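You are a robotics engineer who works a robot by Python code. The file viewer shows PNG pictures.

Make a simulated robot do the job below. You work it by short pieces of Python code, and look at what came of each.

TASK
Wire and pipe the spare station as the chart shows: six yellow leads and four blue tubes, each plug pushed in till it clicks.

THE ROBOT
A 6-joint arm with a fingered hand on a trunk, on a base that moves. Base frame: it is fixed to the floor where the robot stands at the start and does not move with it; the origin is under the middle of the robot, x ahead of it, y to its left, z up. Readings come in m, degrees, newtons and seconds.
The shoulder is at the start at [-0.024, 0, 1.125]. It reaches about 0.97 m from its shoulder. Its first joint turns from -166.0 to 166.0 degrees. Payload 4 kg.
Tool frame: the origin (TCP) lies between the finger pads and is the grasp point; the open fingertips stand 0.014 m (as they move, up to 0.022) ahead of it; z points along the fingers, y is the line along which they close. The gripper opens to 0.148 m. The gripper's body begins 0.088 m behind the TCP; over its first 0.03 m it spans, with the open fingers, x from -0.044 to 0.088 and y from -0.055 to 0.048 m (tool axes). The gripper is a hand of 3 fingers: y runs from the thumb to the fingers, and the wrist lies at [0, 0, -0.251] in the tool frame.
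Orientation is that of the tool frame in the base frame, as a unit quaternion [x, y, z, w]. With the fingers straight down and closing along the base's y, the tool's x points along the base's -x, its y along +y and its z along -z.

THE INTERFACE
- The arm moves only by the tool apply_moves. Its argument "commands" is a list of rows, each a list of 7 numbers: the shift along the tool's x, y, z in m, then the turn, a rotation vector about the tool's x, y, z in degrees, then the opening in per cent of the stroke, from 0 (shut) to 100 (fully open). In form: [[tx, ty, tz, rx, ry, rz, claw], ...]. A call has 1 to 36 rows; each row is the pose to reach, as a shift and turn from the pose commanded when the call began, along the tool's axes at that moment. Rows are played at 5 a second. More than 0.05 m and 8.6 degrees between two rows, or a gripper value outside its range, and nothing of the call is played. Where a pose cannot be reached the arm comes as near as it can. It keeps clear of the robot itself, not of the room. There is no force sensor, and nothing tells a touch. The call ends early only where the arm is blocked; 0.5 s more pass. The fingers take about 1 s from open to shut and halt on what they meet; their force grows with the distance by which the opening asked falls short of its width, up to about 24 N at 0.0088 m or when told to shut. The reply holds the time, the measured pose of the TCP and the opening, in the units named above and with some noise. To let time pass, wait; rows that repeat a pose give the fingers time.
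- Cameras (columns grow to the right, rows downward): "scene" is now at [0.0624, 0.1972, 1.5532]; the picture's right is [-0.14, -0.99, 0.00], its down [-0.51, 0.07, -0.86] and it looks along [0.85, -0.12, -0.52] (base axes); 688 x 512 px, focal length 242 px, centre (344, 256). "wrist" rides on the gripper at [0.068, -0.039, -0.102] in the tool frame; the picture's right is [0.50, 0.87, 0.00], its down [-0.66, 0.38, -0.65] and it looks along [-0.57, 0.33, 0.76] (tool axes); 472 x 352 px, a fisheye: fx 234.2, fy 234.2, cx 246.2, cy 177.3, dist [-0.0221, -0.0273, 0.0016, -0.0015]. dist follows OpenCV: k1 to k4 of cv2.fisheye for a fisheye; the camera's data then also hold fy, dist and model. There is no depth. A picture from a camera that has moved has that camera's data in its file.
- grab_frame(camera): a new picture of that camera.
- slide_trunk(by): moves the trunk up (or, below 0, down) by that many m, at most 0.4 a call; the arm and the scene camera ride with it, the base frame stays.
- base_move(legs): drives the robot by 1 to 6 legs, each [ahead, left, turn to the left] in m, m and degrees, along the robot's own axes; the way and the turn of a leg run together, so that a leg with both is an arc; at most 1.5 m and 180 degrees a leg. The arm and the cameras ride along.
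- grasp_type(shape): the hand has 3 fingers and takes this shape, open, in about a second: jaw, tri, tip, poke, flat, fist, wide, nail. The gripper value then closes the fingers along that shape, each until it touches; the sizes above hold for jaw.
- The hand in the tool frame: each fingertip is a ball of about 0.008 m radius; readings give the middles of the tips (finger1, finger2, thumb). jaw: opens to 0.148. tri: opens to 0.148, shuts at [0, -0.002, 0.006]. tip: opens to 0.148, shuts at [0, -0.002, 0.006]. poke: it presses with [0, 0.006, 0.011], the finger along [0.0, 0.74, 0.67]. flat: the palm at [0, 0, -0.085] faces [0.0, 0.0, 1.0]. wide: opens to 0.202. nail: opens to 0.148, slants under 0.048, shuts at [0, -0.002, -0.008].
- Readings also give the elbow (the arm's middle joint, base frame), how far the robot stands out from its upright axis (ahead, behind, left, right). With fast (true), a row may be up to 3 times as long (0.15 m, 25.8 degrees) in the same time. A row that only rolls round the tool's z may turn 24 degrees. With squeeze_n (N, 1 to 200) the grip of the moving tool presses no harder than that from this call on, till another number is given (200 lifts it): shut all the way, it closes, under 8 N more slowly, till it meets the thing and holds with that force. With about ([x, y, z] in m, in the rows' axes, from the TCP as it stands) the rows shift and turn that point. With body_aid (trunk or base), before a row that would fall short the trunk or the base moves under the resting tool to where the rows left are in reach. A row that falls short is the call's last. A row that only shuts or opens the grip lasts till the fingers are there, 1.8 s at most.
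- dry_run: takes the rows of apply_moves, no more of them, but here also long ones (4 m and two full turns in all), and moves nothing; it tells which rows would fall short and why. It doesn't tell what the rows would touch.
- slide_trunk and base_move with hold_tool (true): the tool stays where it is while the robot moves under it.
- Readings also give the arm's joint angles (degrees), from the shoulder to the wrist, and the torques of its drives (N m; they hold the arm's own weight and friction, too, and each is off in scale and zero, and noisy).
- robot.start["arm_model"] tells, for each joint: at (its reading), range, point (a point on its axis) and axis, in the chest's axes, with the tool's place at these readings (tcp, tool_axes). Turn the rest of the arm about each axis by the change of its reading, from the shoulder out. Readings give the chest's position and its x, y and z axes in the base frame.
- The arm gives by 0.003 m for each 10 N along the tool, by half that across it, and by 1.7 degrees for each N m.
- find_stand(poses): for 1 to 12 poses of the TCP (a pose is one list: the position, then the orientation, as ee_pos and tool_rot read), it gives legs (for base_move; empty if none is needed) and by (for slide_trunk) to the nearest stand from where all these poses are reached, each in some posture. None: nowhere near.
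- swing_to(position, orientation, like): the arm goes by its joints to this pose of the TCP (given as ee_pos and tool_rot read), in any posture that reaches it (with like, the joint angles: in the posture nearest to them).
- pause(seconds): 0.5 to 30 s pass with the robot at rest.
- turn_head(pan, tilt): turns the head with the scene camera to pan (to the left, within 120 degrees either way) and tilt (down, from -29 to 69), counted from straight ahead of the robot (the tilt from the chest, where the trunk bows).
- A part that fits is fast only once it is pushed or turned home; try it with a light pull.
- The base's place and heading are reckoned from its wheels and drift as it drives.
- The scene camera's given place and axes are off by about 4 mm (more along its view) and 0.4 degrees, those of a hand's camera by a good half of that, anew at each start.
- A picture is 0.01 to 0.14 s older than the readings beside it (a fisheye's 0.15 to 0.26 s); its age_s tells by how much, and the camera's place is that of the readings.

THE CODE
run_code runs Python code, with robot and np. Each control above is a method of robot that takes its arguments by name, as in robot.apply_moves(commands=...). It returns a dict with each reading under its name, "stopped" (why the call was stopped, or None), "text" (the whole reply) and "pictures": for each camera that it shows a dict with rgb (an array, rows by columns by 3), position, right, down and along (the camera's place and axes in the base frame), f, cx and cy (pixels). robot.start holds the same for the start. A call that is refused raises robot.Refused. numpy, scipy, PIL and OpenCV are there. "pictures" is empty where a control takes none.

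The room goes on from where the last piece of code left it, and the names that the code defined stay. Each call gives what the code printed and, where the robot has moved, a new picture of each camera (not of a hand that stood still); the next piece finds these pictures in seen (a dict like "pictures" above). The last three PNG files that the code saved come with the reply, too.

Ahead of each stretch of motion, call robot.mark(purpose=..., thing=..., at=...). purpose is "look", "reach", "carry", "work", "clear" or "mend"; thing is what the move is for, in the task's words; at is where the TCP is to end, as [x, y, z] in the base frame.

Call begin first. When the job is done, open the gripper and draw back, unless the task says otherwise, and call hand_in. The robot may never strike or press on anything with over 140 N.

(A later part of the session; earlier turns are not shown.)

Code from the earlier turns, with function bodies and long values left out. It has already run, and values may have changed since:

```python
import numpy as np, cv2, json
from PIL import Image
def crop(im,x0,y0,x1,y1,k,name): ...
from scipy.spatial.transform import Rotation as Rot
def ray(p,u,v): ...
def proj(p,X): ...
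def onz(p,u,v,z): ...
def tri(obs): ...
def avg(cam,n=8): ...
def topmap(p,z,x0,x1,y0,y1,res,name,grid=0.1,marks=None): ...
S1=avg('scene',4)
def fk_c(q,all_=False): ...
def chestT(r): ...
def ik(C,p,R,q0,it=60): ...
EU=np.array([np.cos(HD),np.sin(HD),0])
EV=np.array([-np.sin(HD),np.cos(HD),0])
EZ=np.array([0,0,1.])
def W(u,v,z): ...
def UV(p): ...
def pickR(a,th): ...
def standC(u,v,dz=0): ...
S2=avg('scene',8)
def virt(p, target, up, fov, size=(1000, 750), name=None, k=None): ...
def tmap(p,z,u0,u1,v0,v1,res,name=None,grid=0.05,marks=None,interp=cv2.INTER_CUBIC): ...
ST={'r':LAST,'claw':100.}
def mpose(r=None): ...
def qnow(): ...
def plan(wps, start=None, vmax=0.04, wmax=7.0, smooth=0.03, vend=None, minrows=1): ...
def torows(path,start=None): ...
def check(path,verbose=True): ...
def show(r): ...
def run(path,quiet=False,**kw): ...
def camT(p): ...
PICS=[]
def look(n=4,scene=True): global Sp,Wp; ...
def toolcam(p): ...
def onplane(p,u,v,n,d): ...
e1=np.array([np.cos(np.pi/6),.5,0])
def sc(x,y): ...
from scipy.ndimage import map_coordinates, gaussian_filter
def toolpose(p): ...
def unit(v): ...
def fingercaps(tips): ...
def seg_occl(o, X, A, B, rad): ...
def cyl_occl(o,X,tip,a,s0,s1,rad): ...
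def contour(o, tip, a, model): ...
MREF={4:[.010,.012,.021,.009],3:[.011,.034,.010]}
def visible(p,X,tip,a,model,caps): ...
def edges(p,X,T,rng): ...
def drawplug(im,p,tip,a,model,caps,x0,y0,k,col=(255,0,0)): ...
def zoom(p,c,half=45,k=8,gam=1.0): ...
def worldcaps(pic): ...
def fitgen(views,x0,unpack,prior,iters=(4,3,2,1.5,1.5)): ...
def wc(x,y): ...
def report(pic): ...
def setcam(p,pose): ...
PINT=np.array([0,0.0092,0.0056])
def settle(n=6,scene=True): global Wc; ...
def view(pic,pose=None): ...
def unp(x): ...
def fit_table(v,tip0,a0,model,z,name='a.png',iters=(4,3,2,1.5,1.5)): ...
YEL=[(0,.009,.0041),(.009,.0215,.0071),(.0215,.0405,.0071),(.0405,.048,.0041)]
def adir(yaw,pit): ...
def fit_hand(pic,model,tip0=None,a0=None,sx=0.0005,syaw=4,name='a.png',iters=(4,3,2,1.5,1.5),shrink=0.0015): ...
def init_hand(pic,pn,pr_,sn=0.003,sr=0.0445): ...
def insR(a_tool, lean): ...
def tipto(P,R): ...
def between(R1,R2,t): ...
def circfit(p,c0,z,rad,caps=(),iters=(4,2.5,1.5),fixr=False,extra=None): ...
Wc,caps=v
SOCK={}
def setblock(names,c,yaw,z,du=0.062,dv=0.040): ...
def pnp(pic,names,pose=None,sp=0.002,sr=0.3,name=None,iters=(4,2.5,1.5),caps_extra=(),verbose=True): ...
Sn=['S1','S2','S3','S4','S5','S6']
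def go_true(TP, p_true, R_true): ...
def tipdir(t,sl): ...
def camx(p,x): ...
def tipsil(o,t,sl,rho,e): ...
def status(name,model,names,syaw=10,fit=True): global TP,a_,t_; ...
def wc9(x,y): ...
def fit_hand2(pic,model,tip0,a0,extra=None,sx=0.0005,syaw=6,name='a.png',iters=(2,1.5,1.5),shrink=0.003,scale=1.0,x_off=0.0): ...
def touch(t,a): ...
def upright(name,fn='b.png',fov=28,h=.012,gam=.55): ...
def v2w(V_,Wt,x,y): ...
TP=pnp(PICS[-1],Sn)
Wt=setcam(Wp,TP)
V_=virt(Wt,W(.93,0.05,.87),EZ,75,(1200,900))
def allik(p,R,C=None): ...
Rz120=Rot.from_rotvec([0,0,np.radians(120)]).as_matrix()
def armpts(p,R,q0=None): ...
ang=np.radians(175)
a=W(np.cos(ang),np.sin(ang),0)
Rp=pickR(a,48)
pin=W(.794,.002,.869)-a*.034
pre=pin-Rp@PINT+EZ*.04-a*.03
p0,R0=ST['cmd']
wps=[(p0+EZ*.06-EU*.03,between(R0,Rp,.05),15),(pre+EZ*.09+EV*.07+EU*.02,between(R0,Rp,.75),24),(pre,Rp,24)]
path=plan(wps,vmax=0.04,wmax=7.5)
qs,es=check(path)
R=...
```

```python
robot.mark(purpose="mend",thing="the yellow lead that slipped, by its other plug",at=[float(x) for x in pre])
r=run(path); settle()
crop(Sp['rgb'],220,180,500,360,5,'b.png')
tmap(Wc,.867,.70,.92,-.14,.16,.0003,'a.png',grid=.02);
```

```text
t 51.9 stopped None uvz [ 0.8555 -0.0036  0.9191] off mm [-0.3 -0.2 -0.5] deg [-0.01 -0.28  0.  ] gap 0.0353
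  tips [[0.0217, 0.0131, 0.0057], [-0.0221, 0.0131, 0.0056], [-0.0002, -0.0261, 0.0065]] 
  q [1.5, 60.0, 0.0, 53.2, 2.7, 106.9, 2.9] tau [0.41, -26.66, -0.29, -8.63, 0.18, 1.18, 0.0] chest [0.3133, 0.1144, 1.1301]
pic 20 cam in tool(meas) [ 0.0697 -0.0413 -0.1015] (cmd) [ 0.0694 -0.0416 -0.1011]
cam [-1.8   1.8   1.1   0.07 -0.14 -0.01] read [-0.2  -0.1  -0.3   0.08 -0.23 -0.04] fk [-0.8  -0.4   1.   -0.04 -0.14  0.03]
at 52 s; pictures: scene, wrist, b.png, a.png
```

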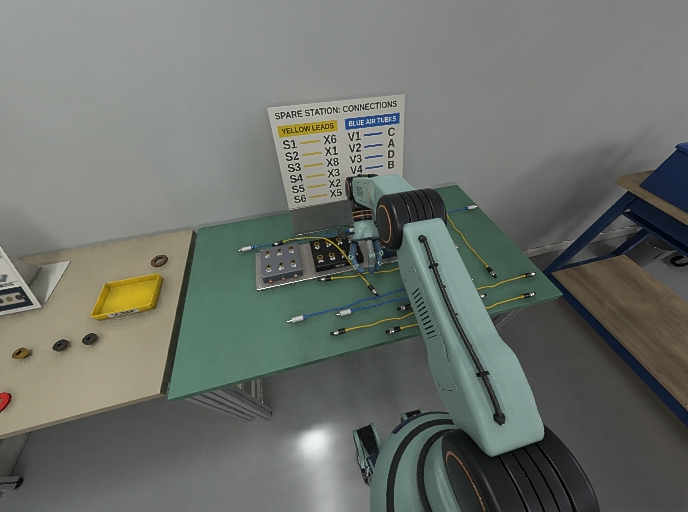

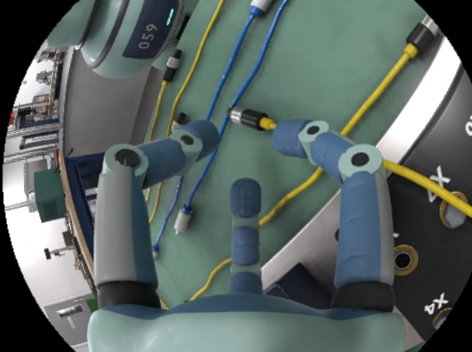

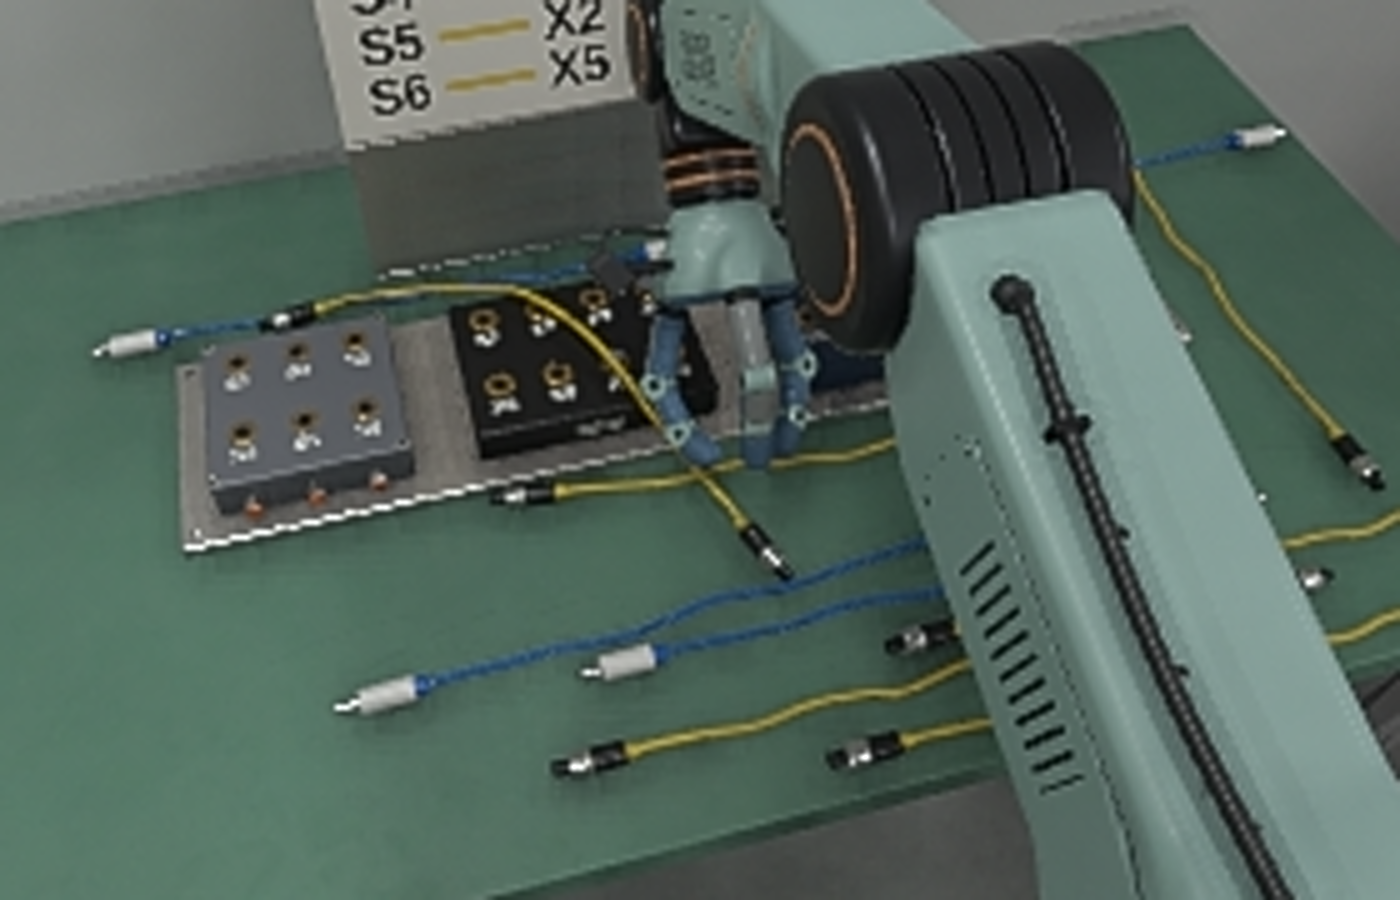

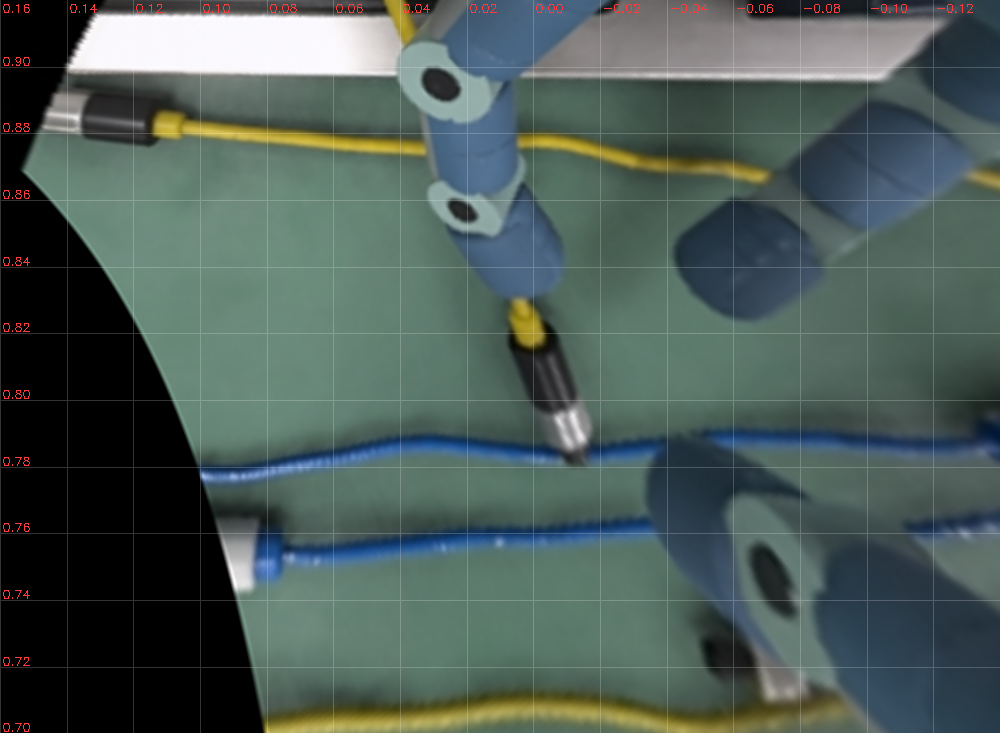

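```python
def blob_center(p,X,rad=0.005,dark=True):
    uv=proj(p,X); g=p['rgb'].astype(float).mean(2); k=8
    x0=int(round(uv[0]))-4; y0=int(round(uv[1]))-4
    c=cv2.resize(g[y0:y0+9,x0:x0+9],None,fx=k,fy=k,interpolation=cv2.INTER_CUBIC); c=gaussian_filter(c,4)
    sub=c[16:-16,16:-16]; j=np.unravel_index(sub.argmin(),sub.shape)
    return np.array([x0+(j[1]+16+.5)/k-.5,y0+(j[0]+16+.5)/k-.5])
d=np.array([blob_center(Sp,SOCK[k])-proj(Sp,SOCK[k]) for k in Sn]); print(np.round(d,2),d.mean(0))
SOFF=d.mean(0)
def scal(p):
    q={k:v for k,v in p.items() if k!='_f'}; q['cx']=p['cx']+SOFF[0]; q['cy']=p['cy']+SOFF[1]; return q
Sc=scal(Sp)
def sc5(x,y): return (220+(x+.5)/5-.5,180+(y+.5)/5-.5)
crop(Wp['rgb'],205,85,305,155,10,'a.png'); crop(Sp['rgb'],355,272,395,302,25,'b.png')
```

```text
[[-0.19 -0.44]
 [-0.32 -0.45]
 [-0.15 -0.74]
 [-0.28 -0.43]
 [-0.23 -0.46]
 [-0.35 -0.53]] [-0.25316844 -0.50942637]
at 52 s; pictures: a.png, b.png
```

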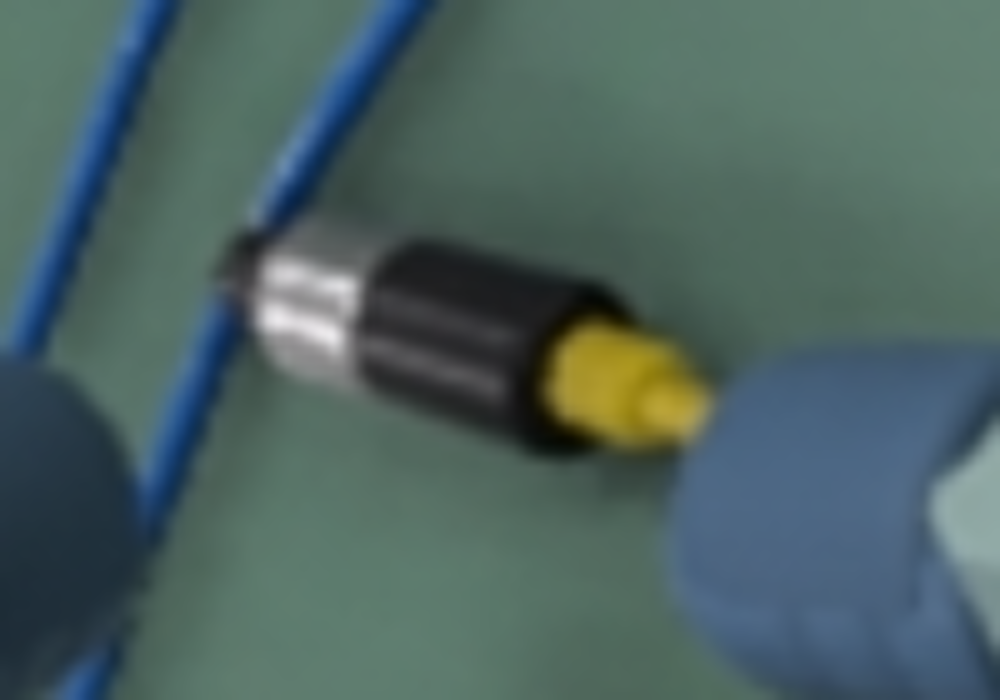

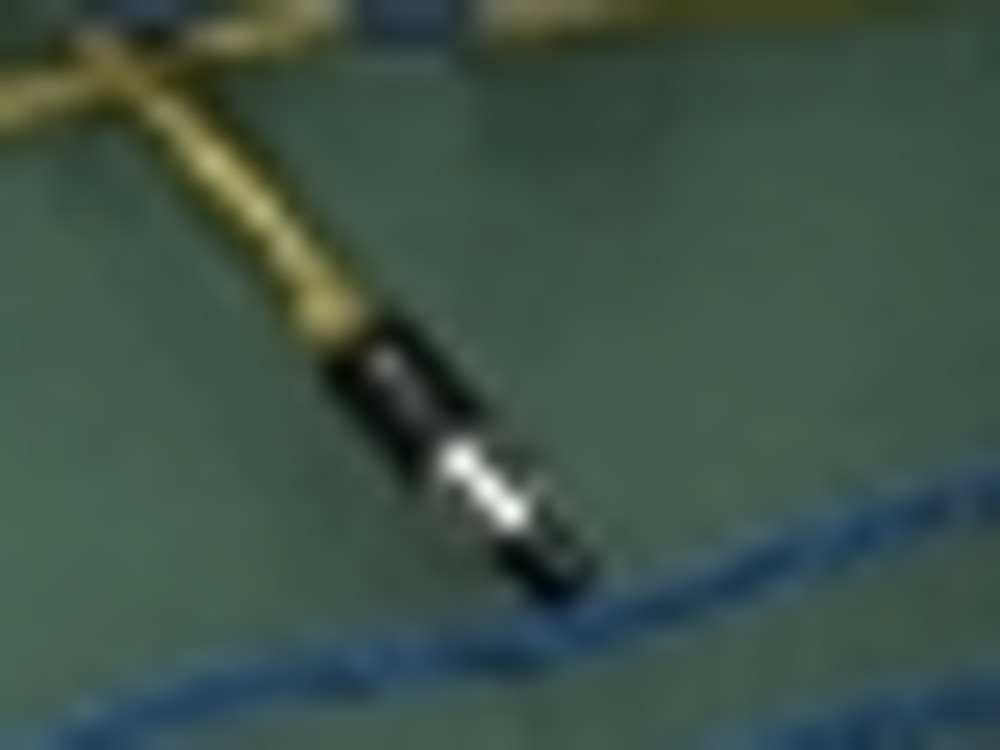

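```python
def cr(x0,y0,k): return lambda x,y:(x0+(x+.5)/k-.5,y0+(y+.5)/k-.5)
w_=cr(205,85,10); s_=cr(355,272,25)
A,rr=tri([(Wc,*w_(262,283)),(Sc,*s_(555,565))]); print(np.round(UV(A),4),rr)
B,rr=tri([(Wc,*w_(610,385)),(Sc,*s_(330,315))]); print(np.round(UV(B),4),rr,np.linalg.norm(A-B))
def fit_free(views,tip0,a0,model,name='a.png',iters=(3,2,1.5,1.5),sp=0.01,scale=1.0):
    b=unit(np.cross(a0,EZ if abs(a0[2])<.9 else EU)); c=np.cross(a0,b); model=[(s0*scale,s1*scale,r_*scale) for s0,s1,r_ in model]
    unp=lambda x:(tip0+x[:3],unit(a0+30*x[3]*b+30*x[4]*c),model)
    x,n,e=fitgen(views,np.zeros(5),unp,lambda x:x/sp,iters=iters)
    tip,a_,m=unp(x); au=UV(a_)
    print('tip',np.round(UV(tip),4),'rear',np.round(UV(tip-a_*.034),4),'heading %.1f slope %.1f'%(np.degrees(np.arctan2(au[1],au[0])),np.degrees(np.arcsin(au[2]))),'n',n,'res %.2f'%e)
    if name:
        ims=[]
        for p,caps in views:
            h,k=(40,9) if p.get('model') else (15,24)
            im,xa,ya=zoom(p,proj(p,tip-a_*.025),h,k,.7); drawplug(im,p,tip,a_,m,caps,xa,ya,k); ims.append(im)
        Image.fromarray(np.hstack(ims)).save(name)
    return tip,a_
a0=unit(A-B); v=view(PICS[-1])
tip,a=fit_free([v,(Sc,[])],A+a0*.003,a0,YEL,iters=(1.5,1,1,1))
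for sc_ in(1,1.025): fit_free([v],tip,a,YEL,name=None,scale=sc_,iters=(1.5,1,1,1))
```

```text
[ 0.7878 -0.0118  0.8695] [array([-0.3,  0.5]), array([-0.1,  0.1])]
[0.8269 0.0047 0.8754] [array([-0.1,  0.1]), array([-0.,  0.])] 0.04279253167324735
tip [ 0.7851 -0.0123  0.8667] rear [8.162e-01 4.000e-04 8.719e-01] heading -157.9 slope -8.8 n 201 res 0.31
tip [ 0.7819 -0.0138  0.8642] rear [ 0.8134 -0.0014  0.8668] heading -158.5 slope -4.4 n 112 res 0.13
tip [ 0.7788 -0.0156  0.8605] rear [ 0.8103 -0.0032  0.8632] heading -158.5 slope -4.5 n 112 res 0.14
at 52 s; pictures: a.png
```

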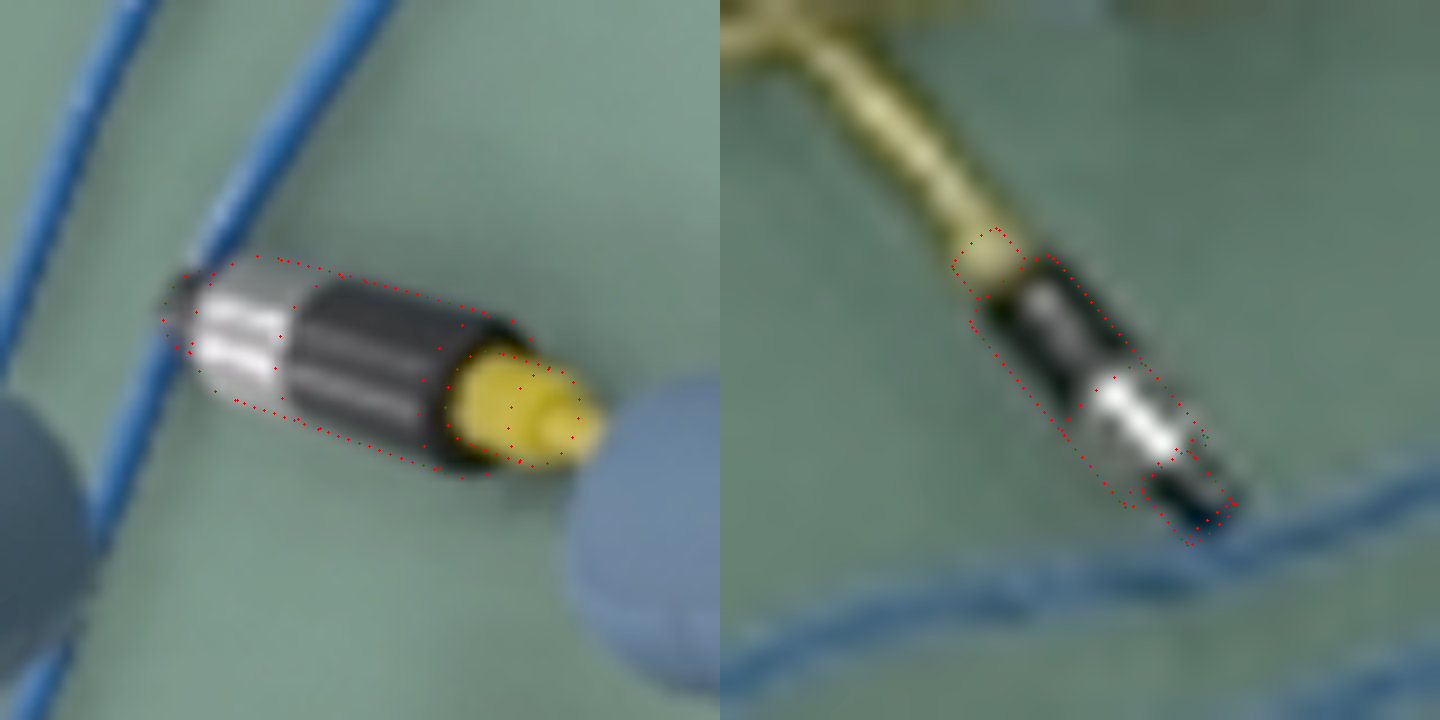

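```python
ang=np.radians(-158.3); a=W(np.cos(ang),np.sin(ang),0); Rp=pickR(a,48)
pin=W(0.8150,-0.0004,0.0)
def at(z): return pin+EZ*z-Rp@PINT
robot.mark(purpose="reach",thing="plug of the yellow lead for S2-X1",at=[float(x) for x in at(.865)])
path=plan([(at(.890)-a*.008,Rp,24),(at(.874),Rp,24)],vmax=0.014,wmax=5,smooth=.008); check(path)
r=run(path); settle()
v=view(PICS[-1]); Sc=scal(Sp)
tip,a2=fit_free([v],tip,a,YEL,iters=(3,2,1.5,1))
```

```text
rows 9 max err 0.0 end q [ -6.  55.  71. -12.  93. -11.] min [ -6.  55.  53. -12.  93. -11.] max [  1.  60.  71.   2. 107.   2.] max step [1. 1. 3. 3. 2. 3.]
t 54.4 stopped None uvz [ 8.127e-01 -1.000e-04  8.852e-01] off mm [-0.5  1.1  0.6] deg [-0.06  0.04  0.02] gap 0.0353
  tips [[0.0217, 0.0131, 0.0057], [-0.0221, 0.0131, 0.0056], [-0.0002, -0.0261, 0.0065]] 
  q [-6.5, 55.2, 0.0, 70.9, -12.1, 93.5, -10.5] tau [-1.06, -26.46, -0.16, -6.85, -0.01, 1.0, 0.07] chest [0.3134, 0.1143, 1.1301]
pic 21 cam in tool(meas) [ 0.0675 -0.0394 -0.1026] (cmd) [ 0.0688 -0.0399 -0.1033]
cam [ 0.1   0.8   1.7  -0.12  0.1   0.03] read [-0.4   1.1   0.9  -0.06  0.04  0.02] fk [-0.1   1.3   1.7  -0.11  0.02  0.04]
tip [ 0.7824 -0.0156  0.8638] rear [ 0.8145 -0.0047  0.8612] heading -161.3 slope 4.4 n 52 res 0.18
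at 55 s; pictures: scene, wrist, a.png
```

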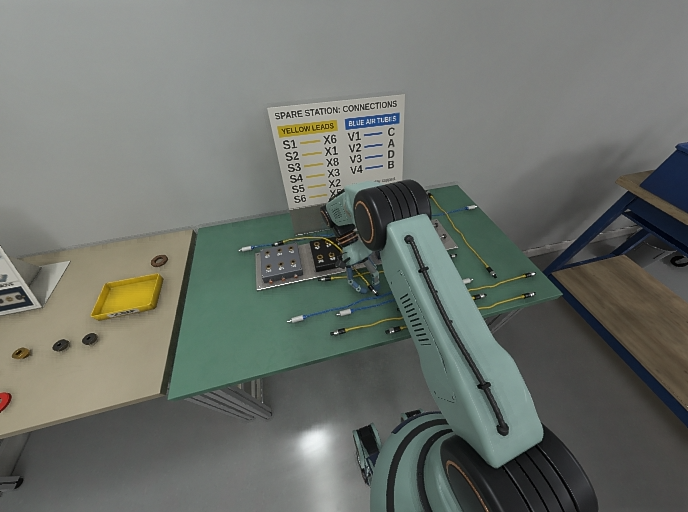

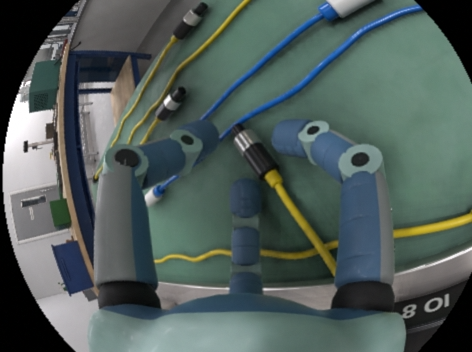

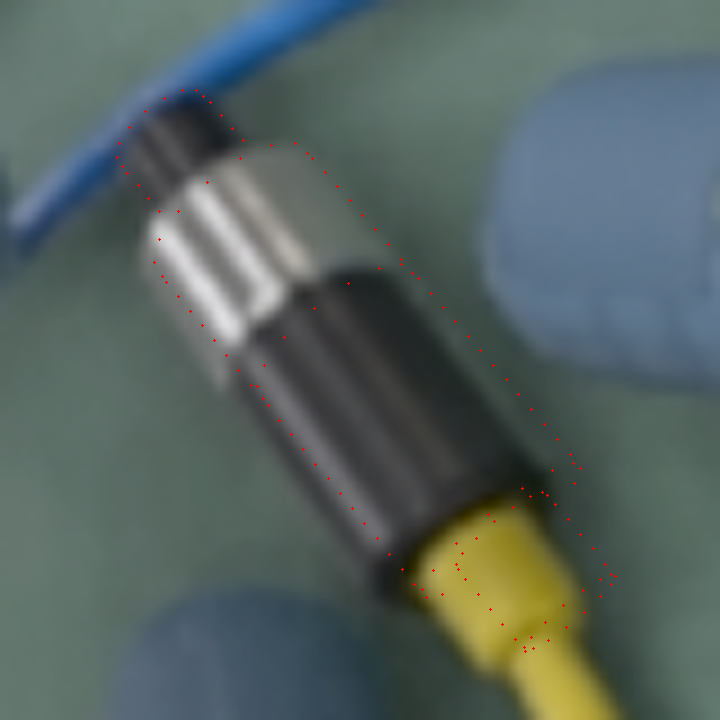

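```python
def getf(p):
    if '_f' not in p: p['_f']=gaussian_filter(p['rgb'].astype(np.float32),(0.4,0.4,0))
    return p['_f']
def coarse(p,caps,tip,a,model,rng=7,rot=10):
    # search shifts and turns of the contour in the picture; returns a moved 3D pose
    im=np.sqrt(getf(p)+8)*16; o=np.array(p['position'])
    X,T,I=contour(o,tip,a,model); v=visible(p,X,tip,a,model,caps)
    v2=visible(p,X,tip,a,model,[]); 
    X=X[v]; T=T[v]
    uv=proj(p,X); t=proj(p,X+T*1e-4)-uv; t/=np.linalg.norm(t,axis=1)[:,None]; nr=np.c_[-t[:,1],t[:,0]]
    c=proj(p,tip-a*.025); best=(-1,)
    sh=np.array([(i,j) for i in np.arange(-rng,rng+.1,.5) for j in np.arange(-rng,rng+.1,.5)])
    for an in np.radians(np.arange(-rot,rot+.1,2)):
        R=np.array([[np.cos(an),-np.sin(an)],[np.sin(an),np.cos(an)]]); u2=(uv-c)@R.T+c; n2=nr@R.T
        P1=(u2+n2*.9)[None]+sh[:,None]; P2=(u2-n2*.9)[None]+sh[:,None]
        g=np.sqrt(sum((map_coordinates(im[...,k],[P1[...,1],P1[...,0]],order=1,mode='nearest')-map_coordinates(im[...,k],[P2[...,1],P2[...,0]],order=1,mode='nearest'))**2 for k in range(3)))
        sc_=np.minimum(g,70).mean(1)*(1-0.1*(sh**2).sum(1)/rng**2/2); j=sc_.argmax()
        if sc_[j]>best[0]: best=(sc_[j],R,sh[j])
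    _,R,s=best; out=[]
    for Q in(tip,tip-a*.048):
        u=(proj(p,Q)-c)@R.T+c+s; out.append(o+ray(p,*u)*np.linalg.norm(Q-o))
    return out[0],unit(out[0]-out[1])
a0=unit(W(np.cos(ang),np.sin(ang),-.1)); t0=W(.7835,-.013,.8655)
t0,a0=coarse(*v,t0,a0,YEL)
tip,a2=fit_free([v],t0,a0,YEL,iters=(2,1.5,1),name=None)
tip,a2=fit_free([view(PICS[-2]),v],tip,a2,YEL,iters=(2,1.5,1))
```

```text
tip [ 0.7827 -0.0155  0.8639] rear [ 0.8149 -0.0047  0.8648] heading -161.6 slope -1.6 n 96 res 0.14
tip [ 0.7833 -0.0146  0.8648] rear [ 0.8153 -0.0034  0.8666] heading -160.7 slope -3.0 n 135 res 0.17
at 55 s; pictures: a.png
```

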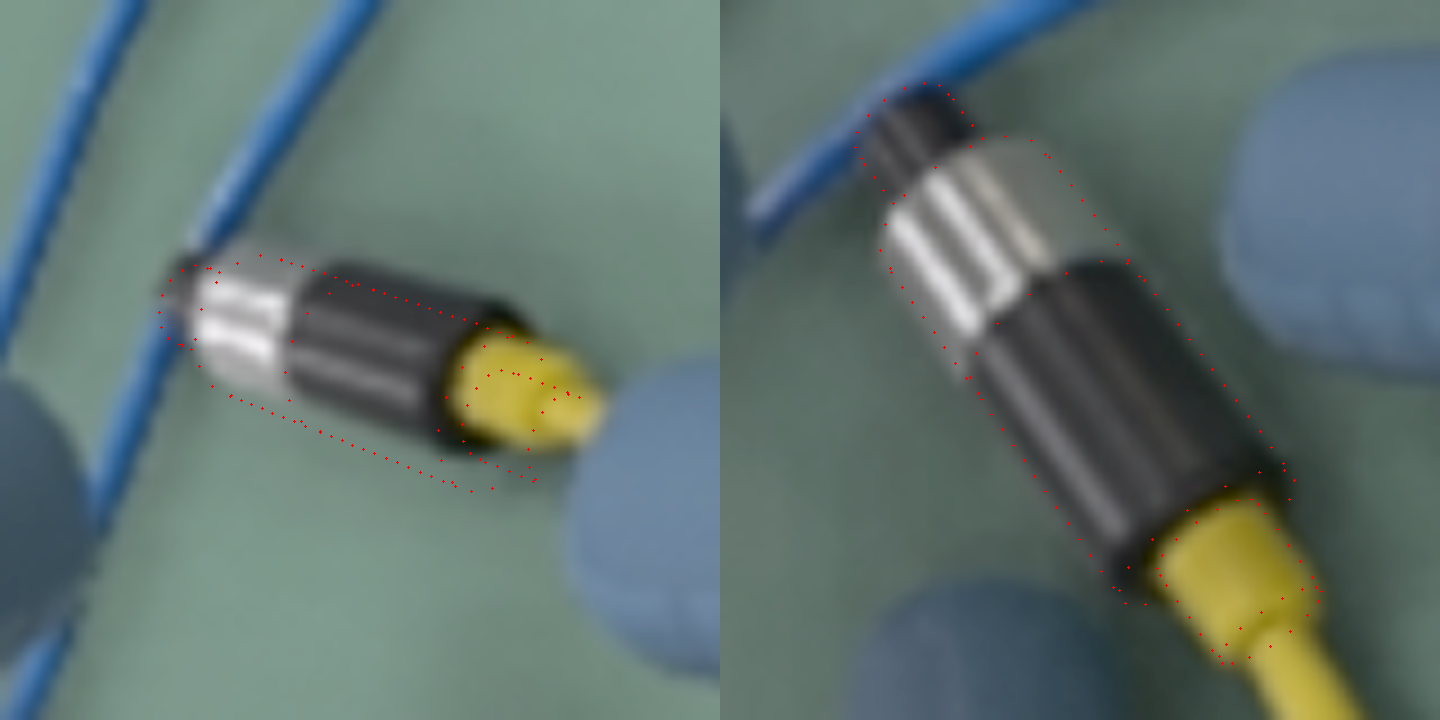

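```python
tip,a2=fit_table(v,tip,unit(a2*[1,1,0]),YEL,.8665,name=None,iters=(3,2,1.5))
pin=tip-a2*.034; pin[2]=0; Rp=pickR(unit(a+a2),48); print(UV(pin))
path=[(at(z),Rp,c) for z,c in((.8725,24),(.8700,24),(.8683,18),(.8665,13),(.8650,10),(.8642,10))]
r=run(path,squeeze_n=7); settle(4); show(ST['r'])
crop(Wp['rgb'],170,70,350,230,6,'b.png')
```

```text
tip [ 0.7826 -0.0139  0.8665] dir -162.4 n 105 res 0.21
[ 0.81499832 -0.00364791  0.        ]
t 56.6 stopped None uvz [ 0.8122 -0.0031  0.8762] off mm [-0.9  1.2  1.4] deg [-0.11  0.    0.04] gap 0.0208
  tips [[0.0125, 0.0058, 0.0042], [-0.0139, 0.0069, 0.0041], [0.0005, -0.0137, 0.0039]] 
  q [-5.5, 56.3, 0.0, 70.1, -11.2, 93.2, -9.8] tau [-0.19, -25.23, -0.02, -6.78, -0.08, 0.95, 0.07] chest [0.3135, 0.1144, 1.1301]
pic 22 cam in tool(meas) [ 0.0671 -0.0382 -0.1035] (cmd) [ 0.0686 -0.039  -0.1039]
cam [ 1.3   1.    1.4  -0.1   0.07  0.04] read [-1.1   1.1   1.2  -0.15  0.19 -0.03] fk [-0.    0.1   2.   -0.05  0.02  0.06]
t 57.1 stopped None uvz [ 0.812  -0.0033  0.876 ] off mm [-1.1  1.1  1.2] deg [-0.15  0.19 -0.03] gap 0.0204
  tips [[0.0122, 0.0049, 0.0041], [-0.0126, 0.0061, 0.0051], [-0.0001, -0.0128, 0.003]] 
  q [-5.5, 56.3, 0.0, 70.1, -11.2, 93.2, -9.8] tau [-0.39, -25.22, -0.23, -6.82, -0.02, 0.99, 0.0] chest [0.3134, 0.1144, 1.1301]
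at 57 s; pictures: scene, wrist, b.png
```

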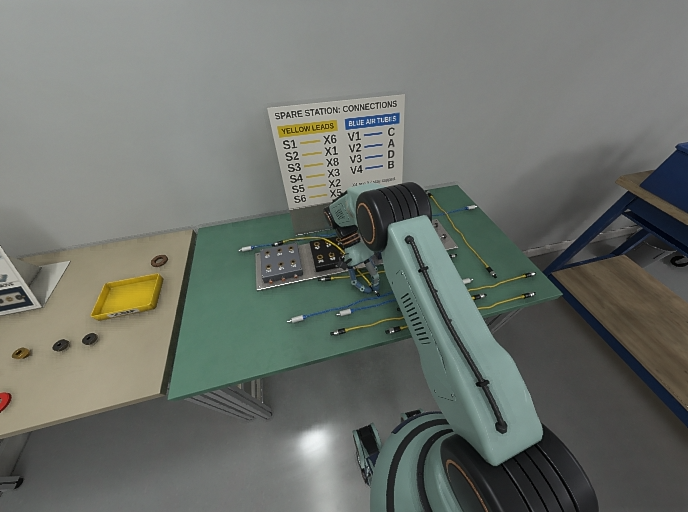

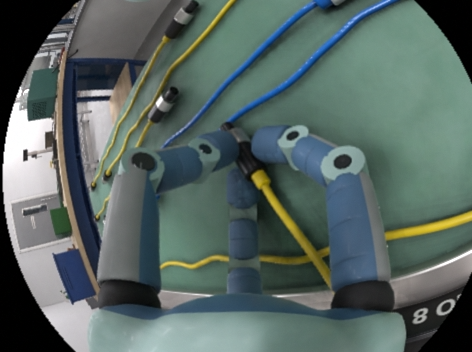

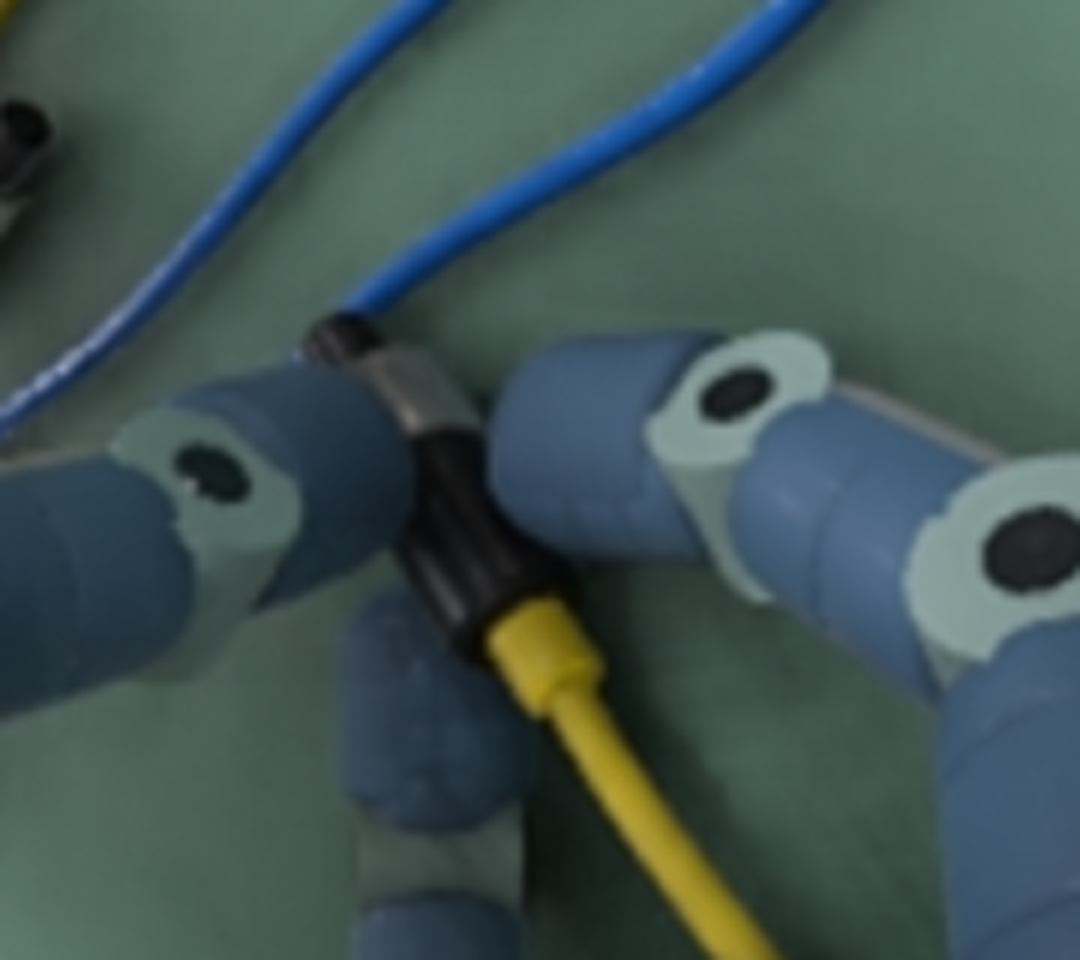

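```python
def inhand(pic,model,t0=None,a0=None,syaw=5,rng=7,rot=12,name='a.png',shrink=0.003,**kw):
    p=toolcam(pic['W']); p.pop('_f',None); tips=np.array(pic['r']['fingertips']); mid=(tips[0]+tips[1])/2
    caps=[(A,B,rad-shrink*(i%3==0)) for i,(A,B,rad) in enumerate(fingercaps(tips))]
    if t0 is None:
        a0=adir(0,np.radians(40)); t0=mid+a0*.034+np.array([0,a0[2],-a0[1]])*.003
    t1,a1=coarse(p,caps,t0,a0,model,rng,rot)
    t1,a1=init_hand(pic,tuple(proj(p,t1-a1*.003)),tuple(proj(p,t1-a1*.0445)))
    return fit_hand2(pic,model,t1,a1,syaw=syaw,name=name,shrink=shrink,**kw)
t_,a_=inhand(PICS[-1],YEL)
```

```text
in hand: tip [ -0.7 -14.9  31.2] yaw,pitch [ 1.  34.2] pinch s 33.4 side -1.0 delta -2.0 n 76 res 0.23
at 57 s; pictures: a.png
```

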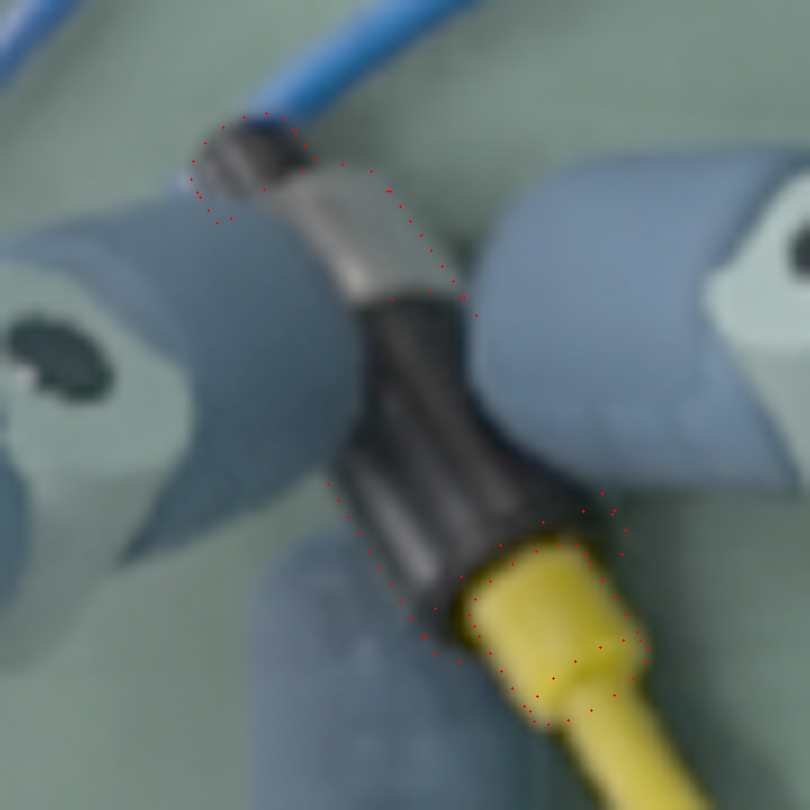

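```python
p0=ST['cmd'][0]
robot.mark(purpose="carry",thing="plug of the yellow lead for S2-X1",at=[float(x) for x in p0+EZ*.04])
r=run([(p0+EZ*d,Rp,10) for d in(.003,.008,.014)])
r=run([(p0+EZ*d,Rp,c) for d,c in((.022,6),(.031,6),(.038,6),(.04,6))],squeeze_n=15); settle(); show(ST['r'])
t_,a_=inhand(PICS[-1],YEL,t_,a_)
```

```text
t 58.2 stopped None uvz [ 0.8129 -0.0044  0.8895] off mm [-0.2 -0.1  0.7] deg [-0.11  0.    0.04] gap 0.0195
  tips [[0.0122, 0.0049, 0.0041], [-0.0126, 0.0061, 0.0051], [-0.0001, -0.0128, 0.0041]] 
  q [-5.5, 54.8, 0.0, 70.7, -11.2, 94.1, -9.9] tau [-0.81, -25.55, -0.29, -7.24, -0.07, 1.28, 0.02] chest [0.3135, 0.1144, 1.1301]
t 59.6 stopped None uvz [ 0.8116 -0.0039  0.9158] off mm [-1.5  0.4  1. ] deg [-0.04  0.08 -0.01] gap 0.0187
  tips [[0.0122, 0.0047, 0.004], [-0.0129, 0.0051, 0.0046], [-0.0003, -0.0109, 0.0027]] 
  q [-5.6, 52.1, 0.0, 71.5, -11.2, 96.0, -10.3] tau [-0.54, -24.91, -0.11, -7.6, -0.06, 1.26, -0.01] chest [0.3135, 0.1144, 1.1301]
pic 23 cam in tool(meas) [ 0.069  -0.0387 -0.1023] (cmd) [ 0.0699 -0.0401 -0.1019]
cam [-1.2   1.7   0.8  -0.    0.04  0.01] read [-1.5   0.4   0.9  -0.04  0.08 -0.01] fk [-0.6   0.6   1.3  -0.05  0.07  0.09]
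t 60.1 stopped None uvz [ 0.8116 -0.0039  0.9157] off mm [-1.5  0.4  0.9] deg [-0.04  0.08 -0.01] gap 0.0186
  tips [[0.0122, 0.0047, 0.004], [-0.0129, 0.0051, 0.0046], [-0.0003, -0.0109, 0.0027]] 
  q [-5.6, 52.1, 0.0, 71.5, -11.2, 96.0, -10.3] tau [-0.47, -25.31, 0.27, -7.45, -0.08, 1.12, 0.06] chest [0.3134, 0.1144, 1.1301]
in hand: tip [  0.1 -12.5  32.3] yaw,pitch [ 2.1 29.3] pinch s 32.9 side -0.7 delta -1.5 n 69 res 0.36
at 60 s; pictures: scene, wrist, a.png
```

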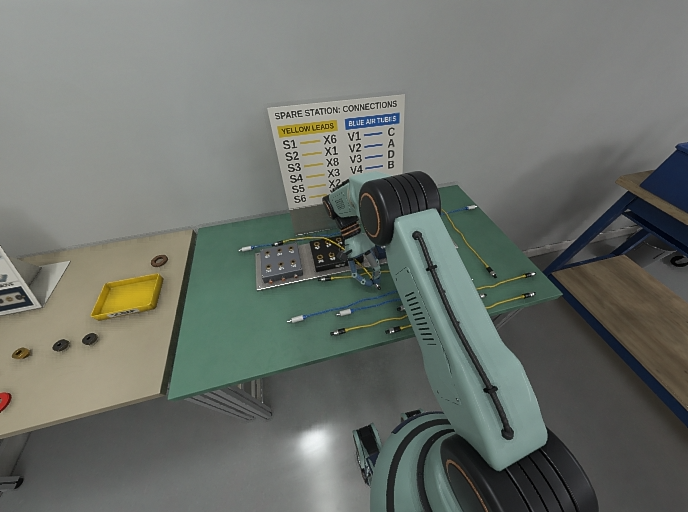

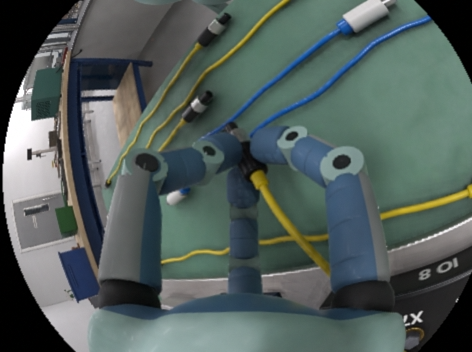

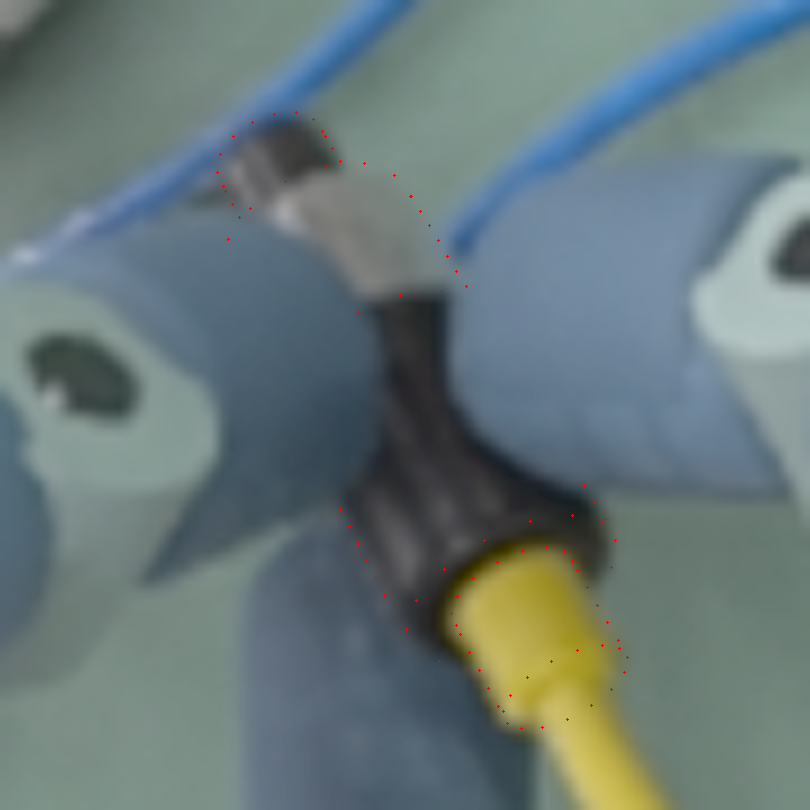

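```python
class Item: pass
def mk_hand(i,t,a):
    it=Item(); pic=PICS[i]; it.p=toolcam(pic['W']); it.p.pop('_f',None); tips=np.array(pic['r']['fingertips'])
    it.caps=[(A,B,rad-.002*(j%3==0)) for j,(A,B,rad) in enumerate(fingercaps(tips))]
    it.mid=(tips[0]+tips[1])/2; it.ax=unit(tips[0]-tips[1]); it.t=t; it.a=a; it.kind='h'; it.i=i; return it
def mk_table(i,t,a):
    it=Item(); it.p,it.caps=view(PICS[i]); it.t=t; it.a=a; it.kind='t'; it.i=i; return it
def wd(d): return W(np.cos(np.radians(d)),np.sin(np.radians(d)),0)
items=[mk_table(2,W(.7607,.509,.8665),wd(99.5)),mk_table(3,W(.7605,.5092,.8665),wd(99.5)),mk_table(5,W(.7599,.5118,.8665),wd(102)),mk_table(7,W(.7619,.5172,.8665),wd(87.9)),mk_table(10,W(.7606,.5168,.8665),wd(89)),mk_table(21,W(.7826,-.0139,.8665),wd(-162.4)),
 mk_hand(13,np.array([-2.2,-13.1,33.3])/1000,adir(*np.radians([-2.7,41.5]))),mk_hand(14,np.array([2.5,-21.5,24.7])/1000,adir(*np.radians([4.5,61.7]))),mk_hand(22,np.array([-.7,-14.9,31.2])/1000,adir(*np.radians([1,34.2]))),mk_hand(23,t_,a_)]
def joint(items,dims,mk,iters=(2,1.5,1.2),sd=0.001):
    nd=len(dims); x=np.zeros(nd+5*len(items))
    for it in items: it.b=unit(np.cross(it.a,[.3,.2,.9])); it.c=np.cross(it.a,it.b)
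    def pose(x,k):
        it=items[k]; y=x[nd+5*k:nd+5*k+5]; return it.t+y[:3],unit(it.a+30*y[3]*it.b+30*y[4]*it.c)
    for rng in iters:
        m=mk(dims+x[:nd])
        for k,it in enumerate(items):
            t,a=pose(x,k); X,T,I=contour(np.array(it.p['position']),t,a,m); v=visible(it.p,X,t,a,m,it.caps); it.e,it.nr,ok,gm=edges(it.p,X,T,rng); it.m=v&ok; it.w=np.minimum(gm/30,1)
        def fk(x,k):
            it=items[k]; t,a=pose(x,k); X,T,I=contour(np.array(it.p['position']),t,a,mk(dims+x[:nd]))
            r_=(((proj(it.p,X)-it.e)*it.nr).sum(1)*it.w)[it.m]/0.4; r_=np.sign(r_)*np.sqrt(np.log1p(r_**2))*.6
            if it.kind=='t': pr=[(t[2]-a[2]*.025-getattr(it,'z',.8665))/.0006,np.degrees(a[2])/.4]
            elif it.kind=='h': s=(t-it.mid)@a; pr=[(t-a*s-it.mid)@it.ax/.0004,np.degrees(a@it.ax)/6]
            else: pr=np.r_[(t-it.t)[:2]/.0003,(t-it.t)[2]/it.sz,np.degrees(a-it.a)/1.]
            return np.r_[r_,pr]
        for _ in range(4):
            rs=[fk(x,k) for k in range(len(items))]; H=np.zeros((len(x),len(x))); g=np.zeros(len(x))
            for k in range(len(items)):
                idx=list(range(nd))+list(range(nd+5*k,nd+5*k+5)); J=np.array([(fk(x+1e-6*np.eye(len(x))[j],k)-rs[k])/1e-6 for j in idx]).T
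                H[np.ix_(idx,idx)]+=J.T@J; g[idx]+=J.T@rs[k]
            H[:nd,:nd]+=np.eye(nd)/sd**2; g[:nd]+=x[:nd]/sd**2; x=x-np.linalg.solve(H+np.eye(len(x))*2e5,g)
    print('dims',np.round((dims+x[:nd])*1000,2))
    for k,it in enumerate(items):
        it.t,it.a=pose(x,k); r_=fk(np.r_[x[:nd],np.zeros(5*len(items))],k)
        print(it.i,it.kind,'n',it.m.sum(),'prior',np.round(r_[it.m.sum():],1),'med %.2f'%np.median(np.abs(r_[:it.m.sum()])),np.round(it.t*1000,1) if it.kind=='h' else '',np.round(np.degrees([np.arcsin(it.a[0]),np.arctan2(-it.a[1],it.a[2])]),1) if it.kind=='h' else '')
    return dims+x[:nd]
mkY=lambda d:[(0,d[0],d[4]),(d[0],d[1],d[5]),(d[1],d[2],d[6]),(d[2],d[3],d[7])]
dY=joint(items,np.array([.009,.0215,.0405,.048,.0041,.007,.007,.0041]),mkY)
ims=[]
for it in items[1:2]+items[4:]:
    im,xa,ya=zoom(it.p,proj(it.p,it.t-it.a*.025),42,6,.7); drawplug(im,it.p,it.t,it.a,mkY(dY),it.caps,xa,ya,6); ims.append(im)
Image.fromarray(np.vstack([np.hstack(ims[:3]),np.hstack([ims[3],ims[4],ims[6]])])).save('a.png')
```

```text
dims [ 9.81 21.8  41.31 48.31  4.06  7.23  7.02  4.  ]
2 t n 85 prior [0.1 0.1] med 0.20  
3 t n 116 prior [0.2 0.1] med 0.31  
5 t n 102 prior [0.5 0.3] med 0.26  
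7 t n 107 prior [0.4 0. ] med 0.29  
10 t n 113 prior [0.2 0.1] med 0.24  
21 t n 101 prior [-0.  -0.2] med 0.22  
13 h n 45 prior [-0.1 -0.8] med 0.17 [ -2.5 -13.   33.9] [-3.4 40. ]
14 h n 38 prior [-0.2  0.5] med 0.21 [  1.8 -21.3  26.1] [ 4.2 60.8]
22 h n 67 prior [-0.3 -0.1] med 0.25 [ -0.6 -14.8  30.9] [-0.2 32.3]
23 h n 62 prior [-0.3  0. ] med 0.26 [  0.  -12.2  32.4] [ 1.  27.6]
at 60 s; pictures: a.png
```

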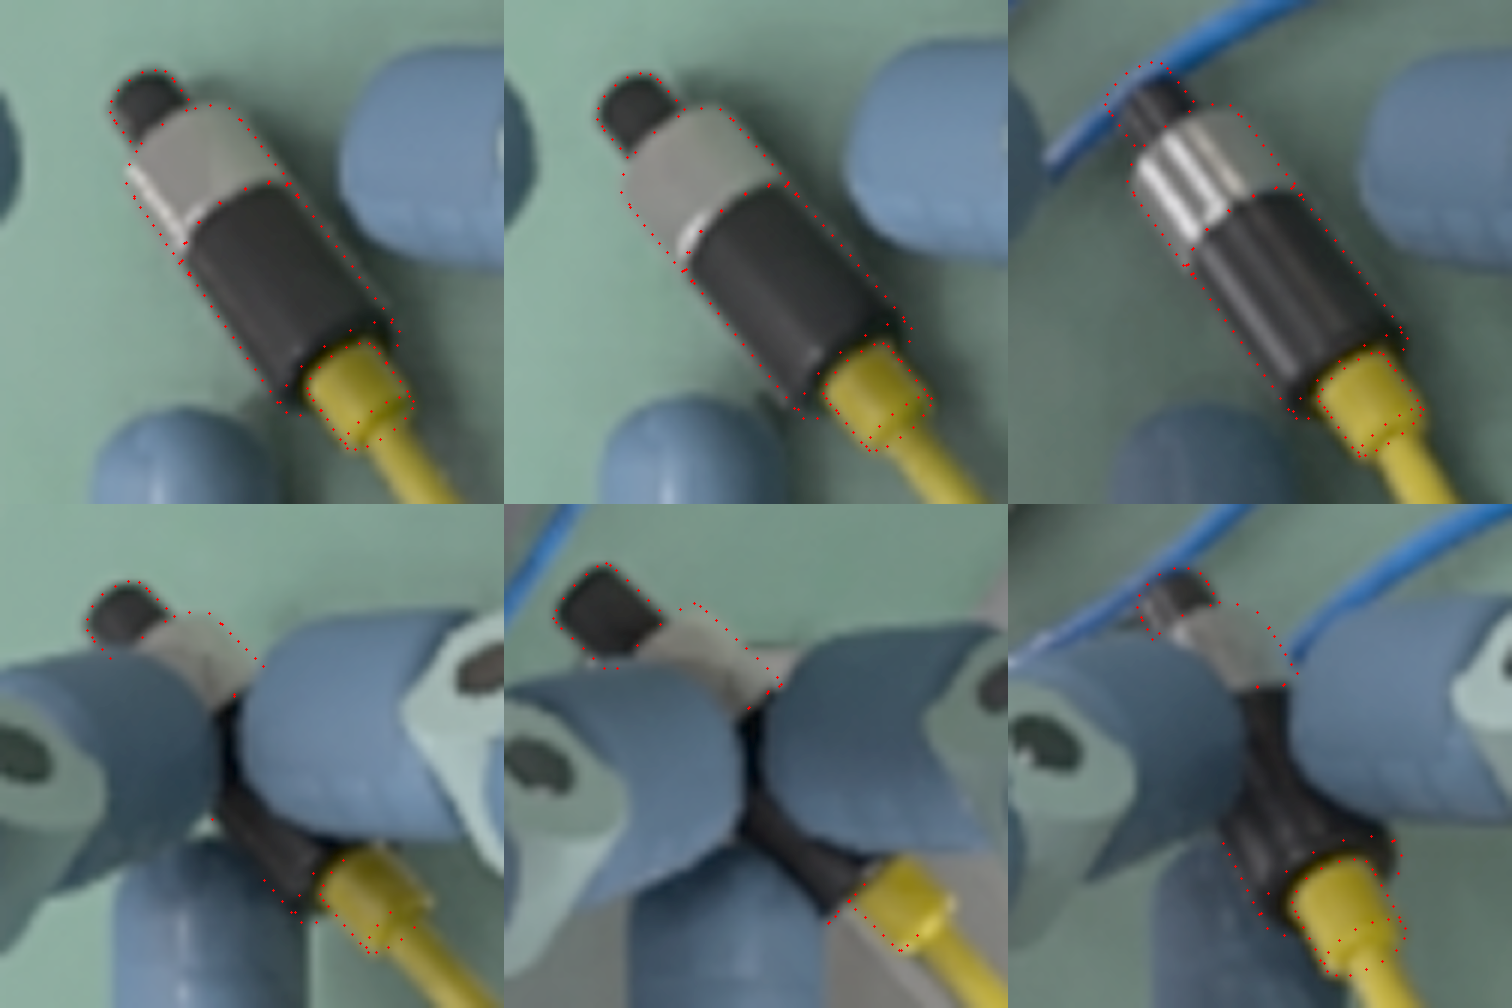

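```python
YEL=mkY(dY); MREF[4]=[.010,.012,.019,.007]
t_,a_=items[-1].t,items[-1].a; HAND=dict(tip=t_,a=a_)
p0,R0=ST['cmd']; Ri=insR(a_,220)
top=W(.80,.27,1.26)
wps=[(W(.84,.03,1.02),between(R0,Ri,.35),6),(W(.88,.14,1.19),between(R0,Ri,.8),6),(top,Ri,6)]
path=plan(wps,vmax=0.035,wmax=7); check(path); print(robot.dry_run(commands=torows(path))['text'])
robot.mark(purpose="carry",thing="yellow lead for S2-X1, lifting its loose end out from behind the S block",at=[float(x) for x in top])
r=run(path); settle(4)
crop(Sp['rgb'],150,100,450,400,4,'b.png')
```

```text
rows 17 max err 0.0 end q [-34.  -4.  97.  -3.  53.  -6.] min [-34.  -4.  73. -11.  53. -23.] max [-6. 50. 97.  4. 94. -6.] max step [4. 6. 4. 2. 4. 4.]
every row is in reach
fingertips at the last pose, as now bent (base frame): [[0.651, 0.54, 1.259], [0.672, 0.528, 1.26], [0.654, 0.521, 1.253]]
t 64.0 stopped None uvz [0.7994 0.2709 1.2607] off mm [-0.6  0.9  0.7] deg [ 0.15  0.02 -0.01] gap 0.0187
  tips [[0.012, 0.0059, 0.005], [-0.0125, 0.0062, 0.0034], [-0.0003, -0.0109, 0.0027]] 
  q [-34.3, -4.6, 0.0, 97.1, -2.5, 53.7, -5.7] tau [-0.46, -11.23, 0.01, -11.23, 0.13, -0.69, 0.04] chest [0.3135, 0.1144, 1.1301]
pic 24 cam in tool(meas) [ 0.0682 -0.0388 -0.1017] (cmd) [ 0.0687 -0.0383 -0.1024]
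cam [-0.4   1.1   0.5   0.13  0.18  0.  ] read [-0.4   0.6   0.5   0.23  0.13 -0.09] fk [-1.   -0.9   0.6   0.04  0.24 -0.06]
at 65 s; pictures: scene, wrist, b.png
```

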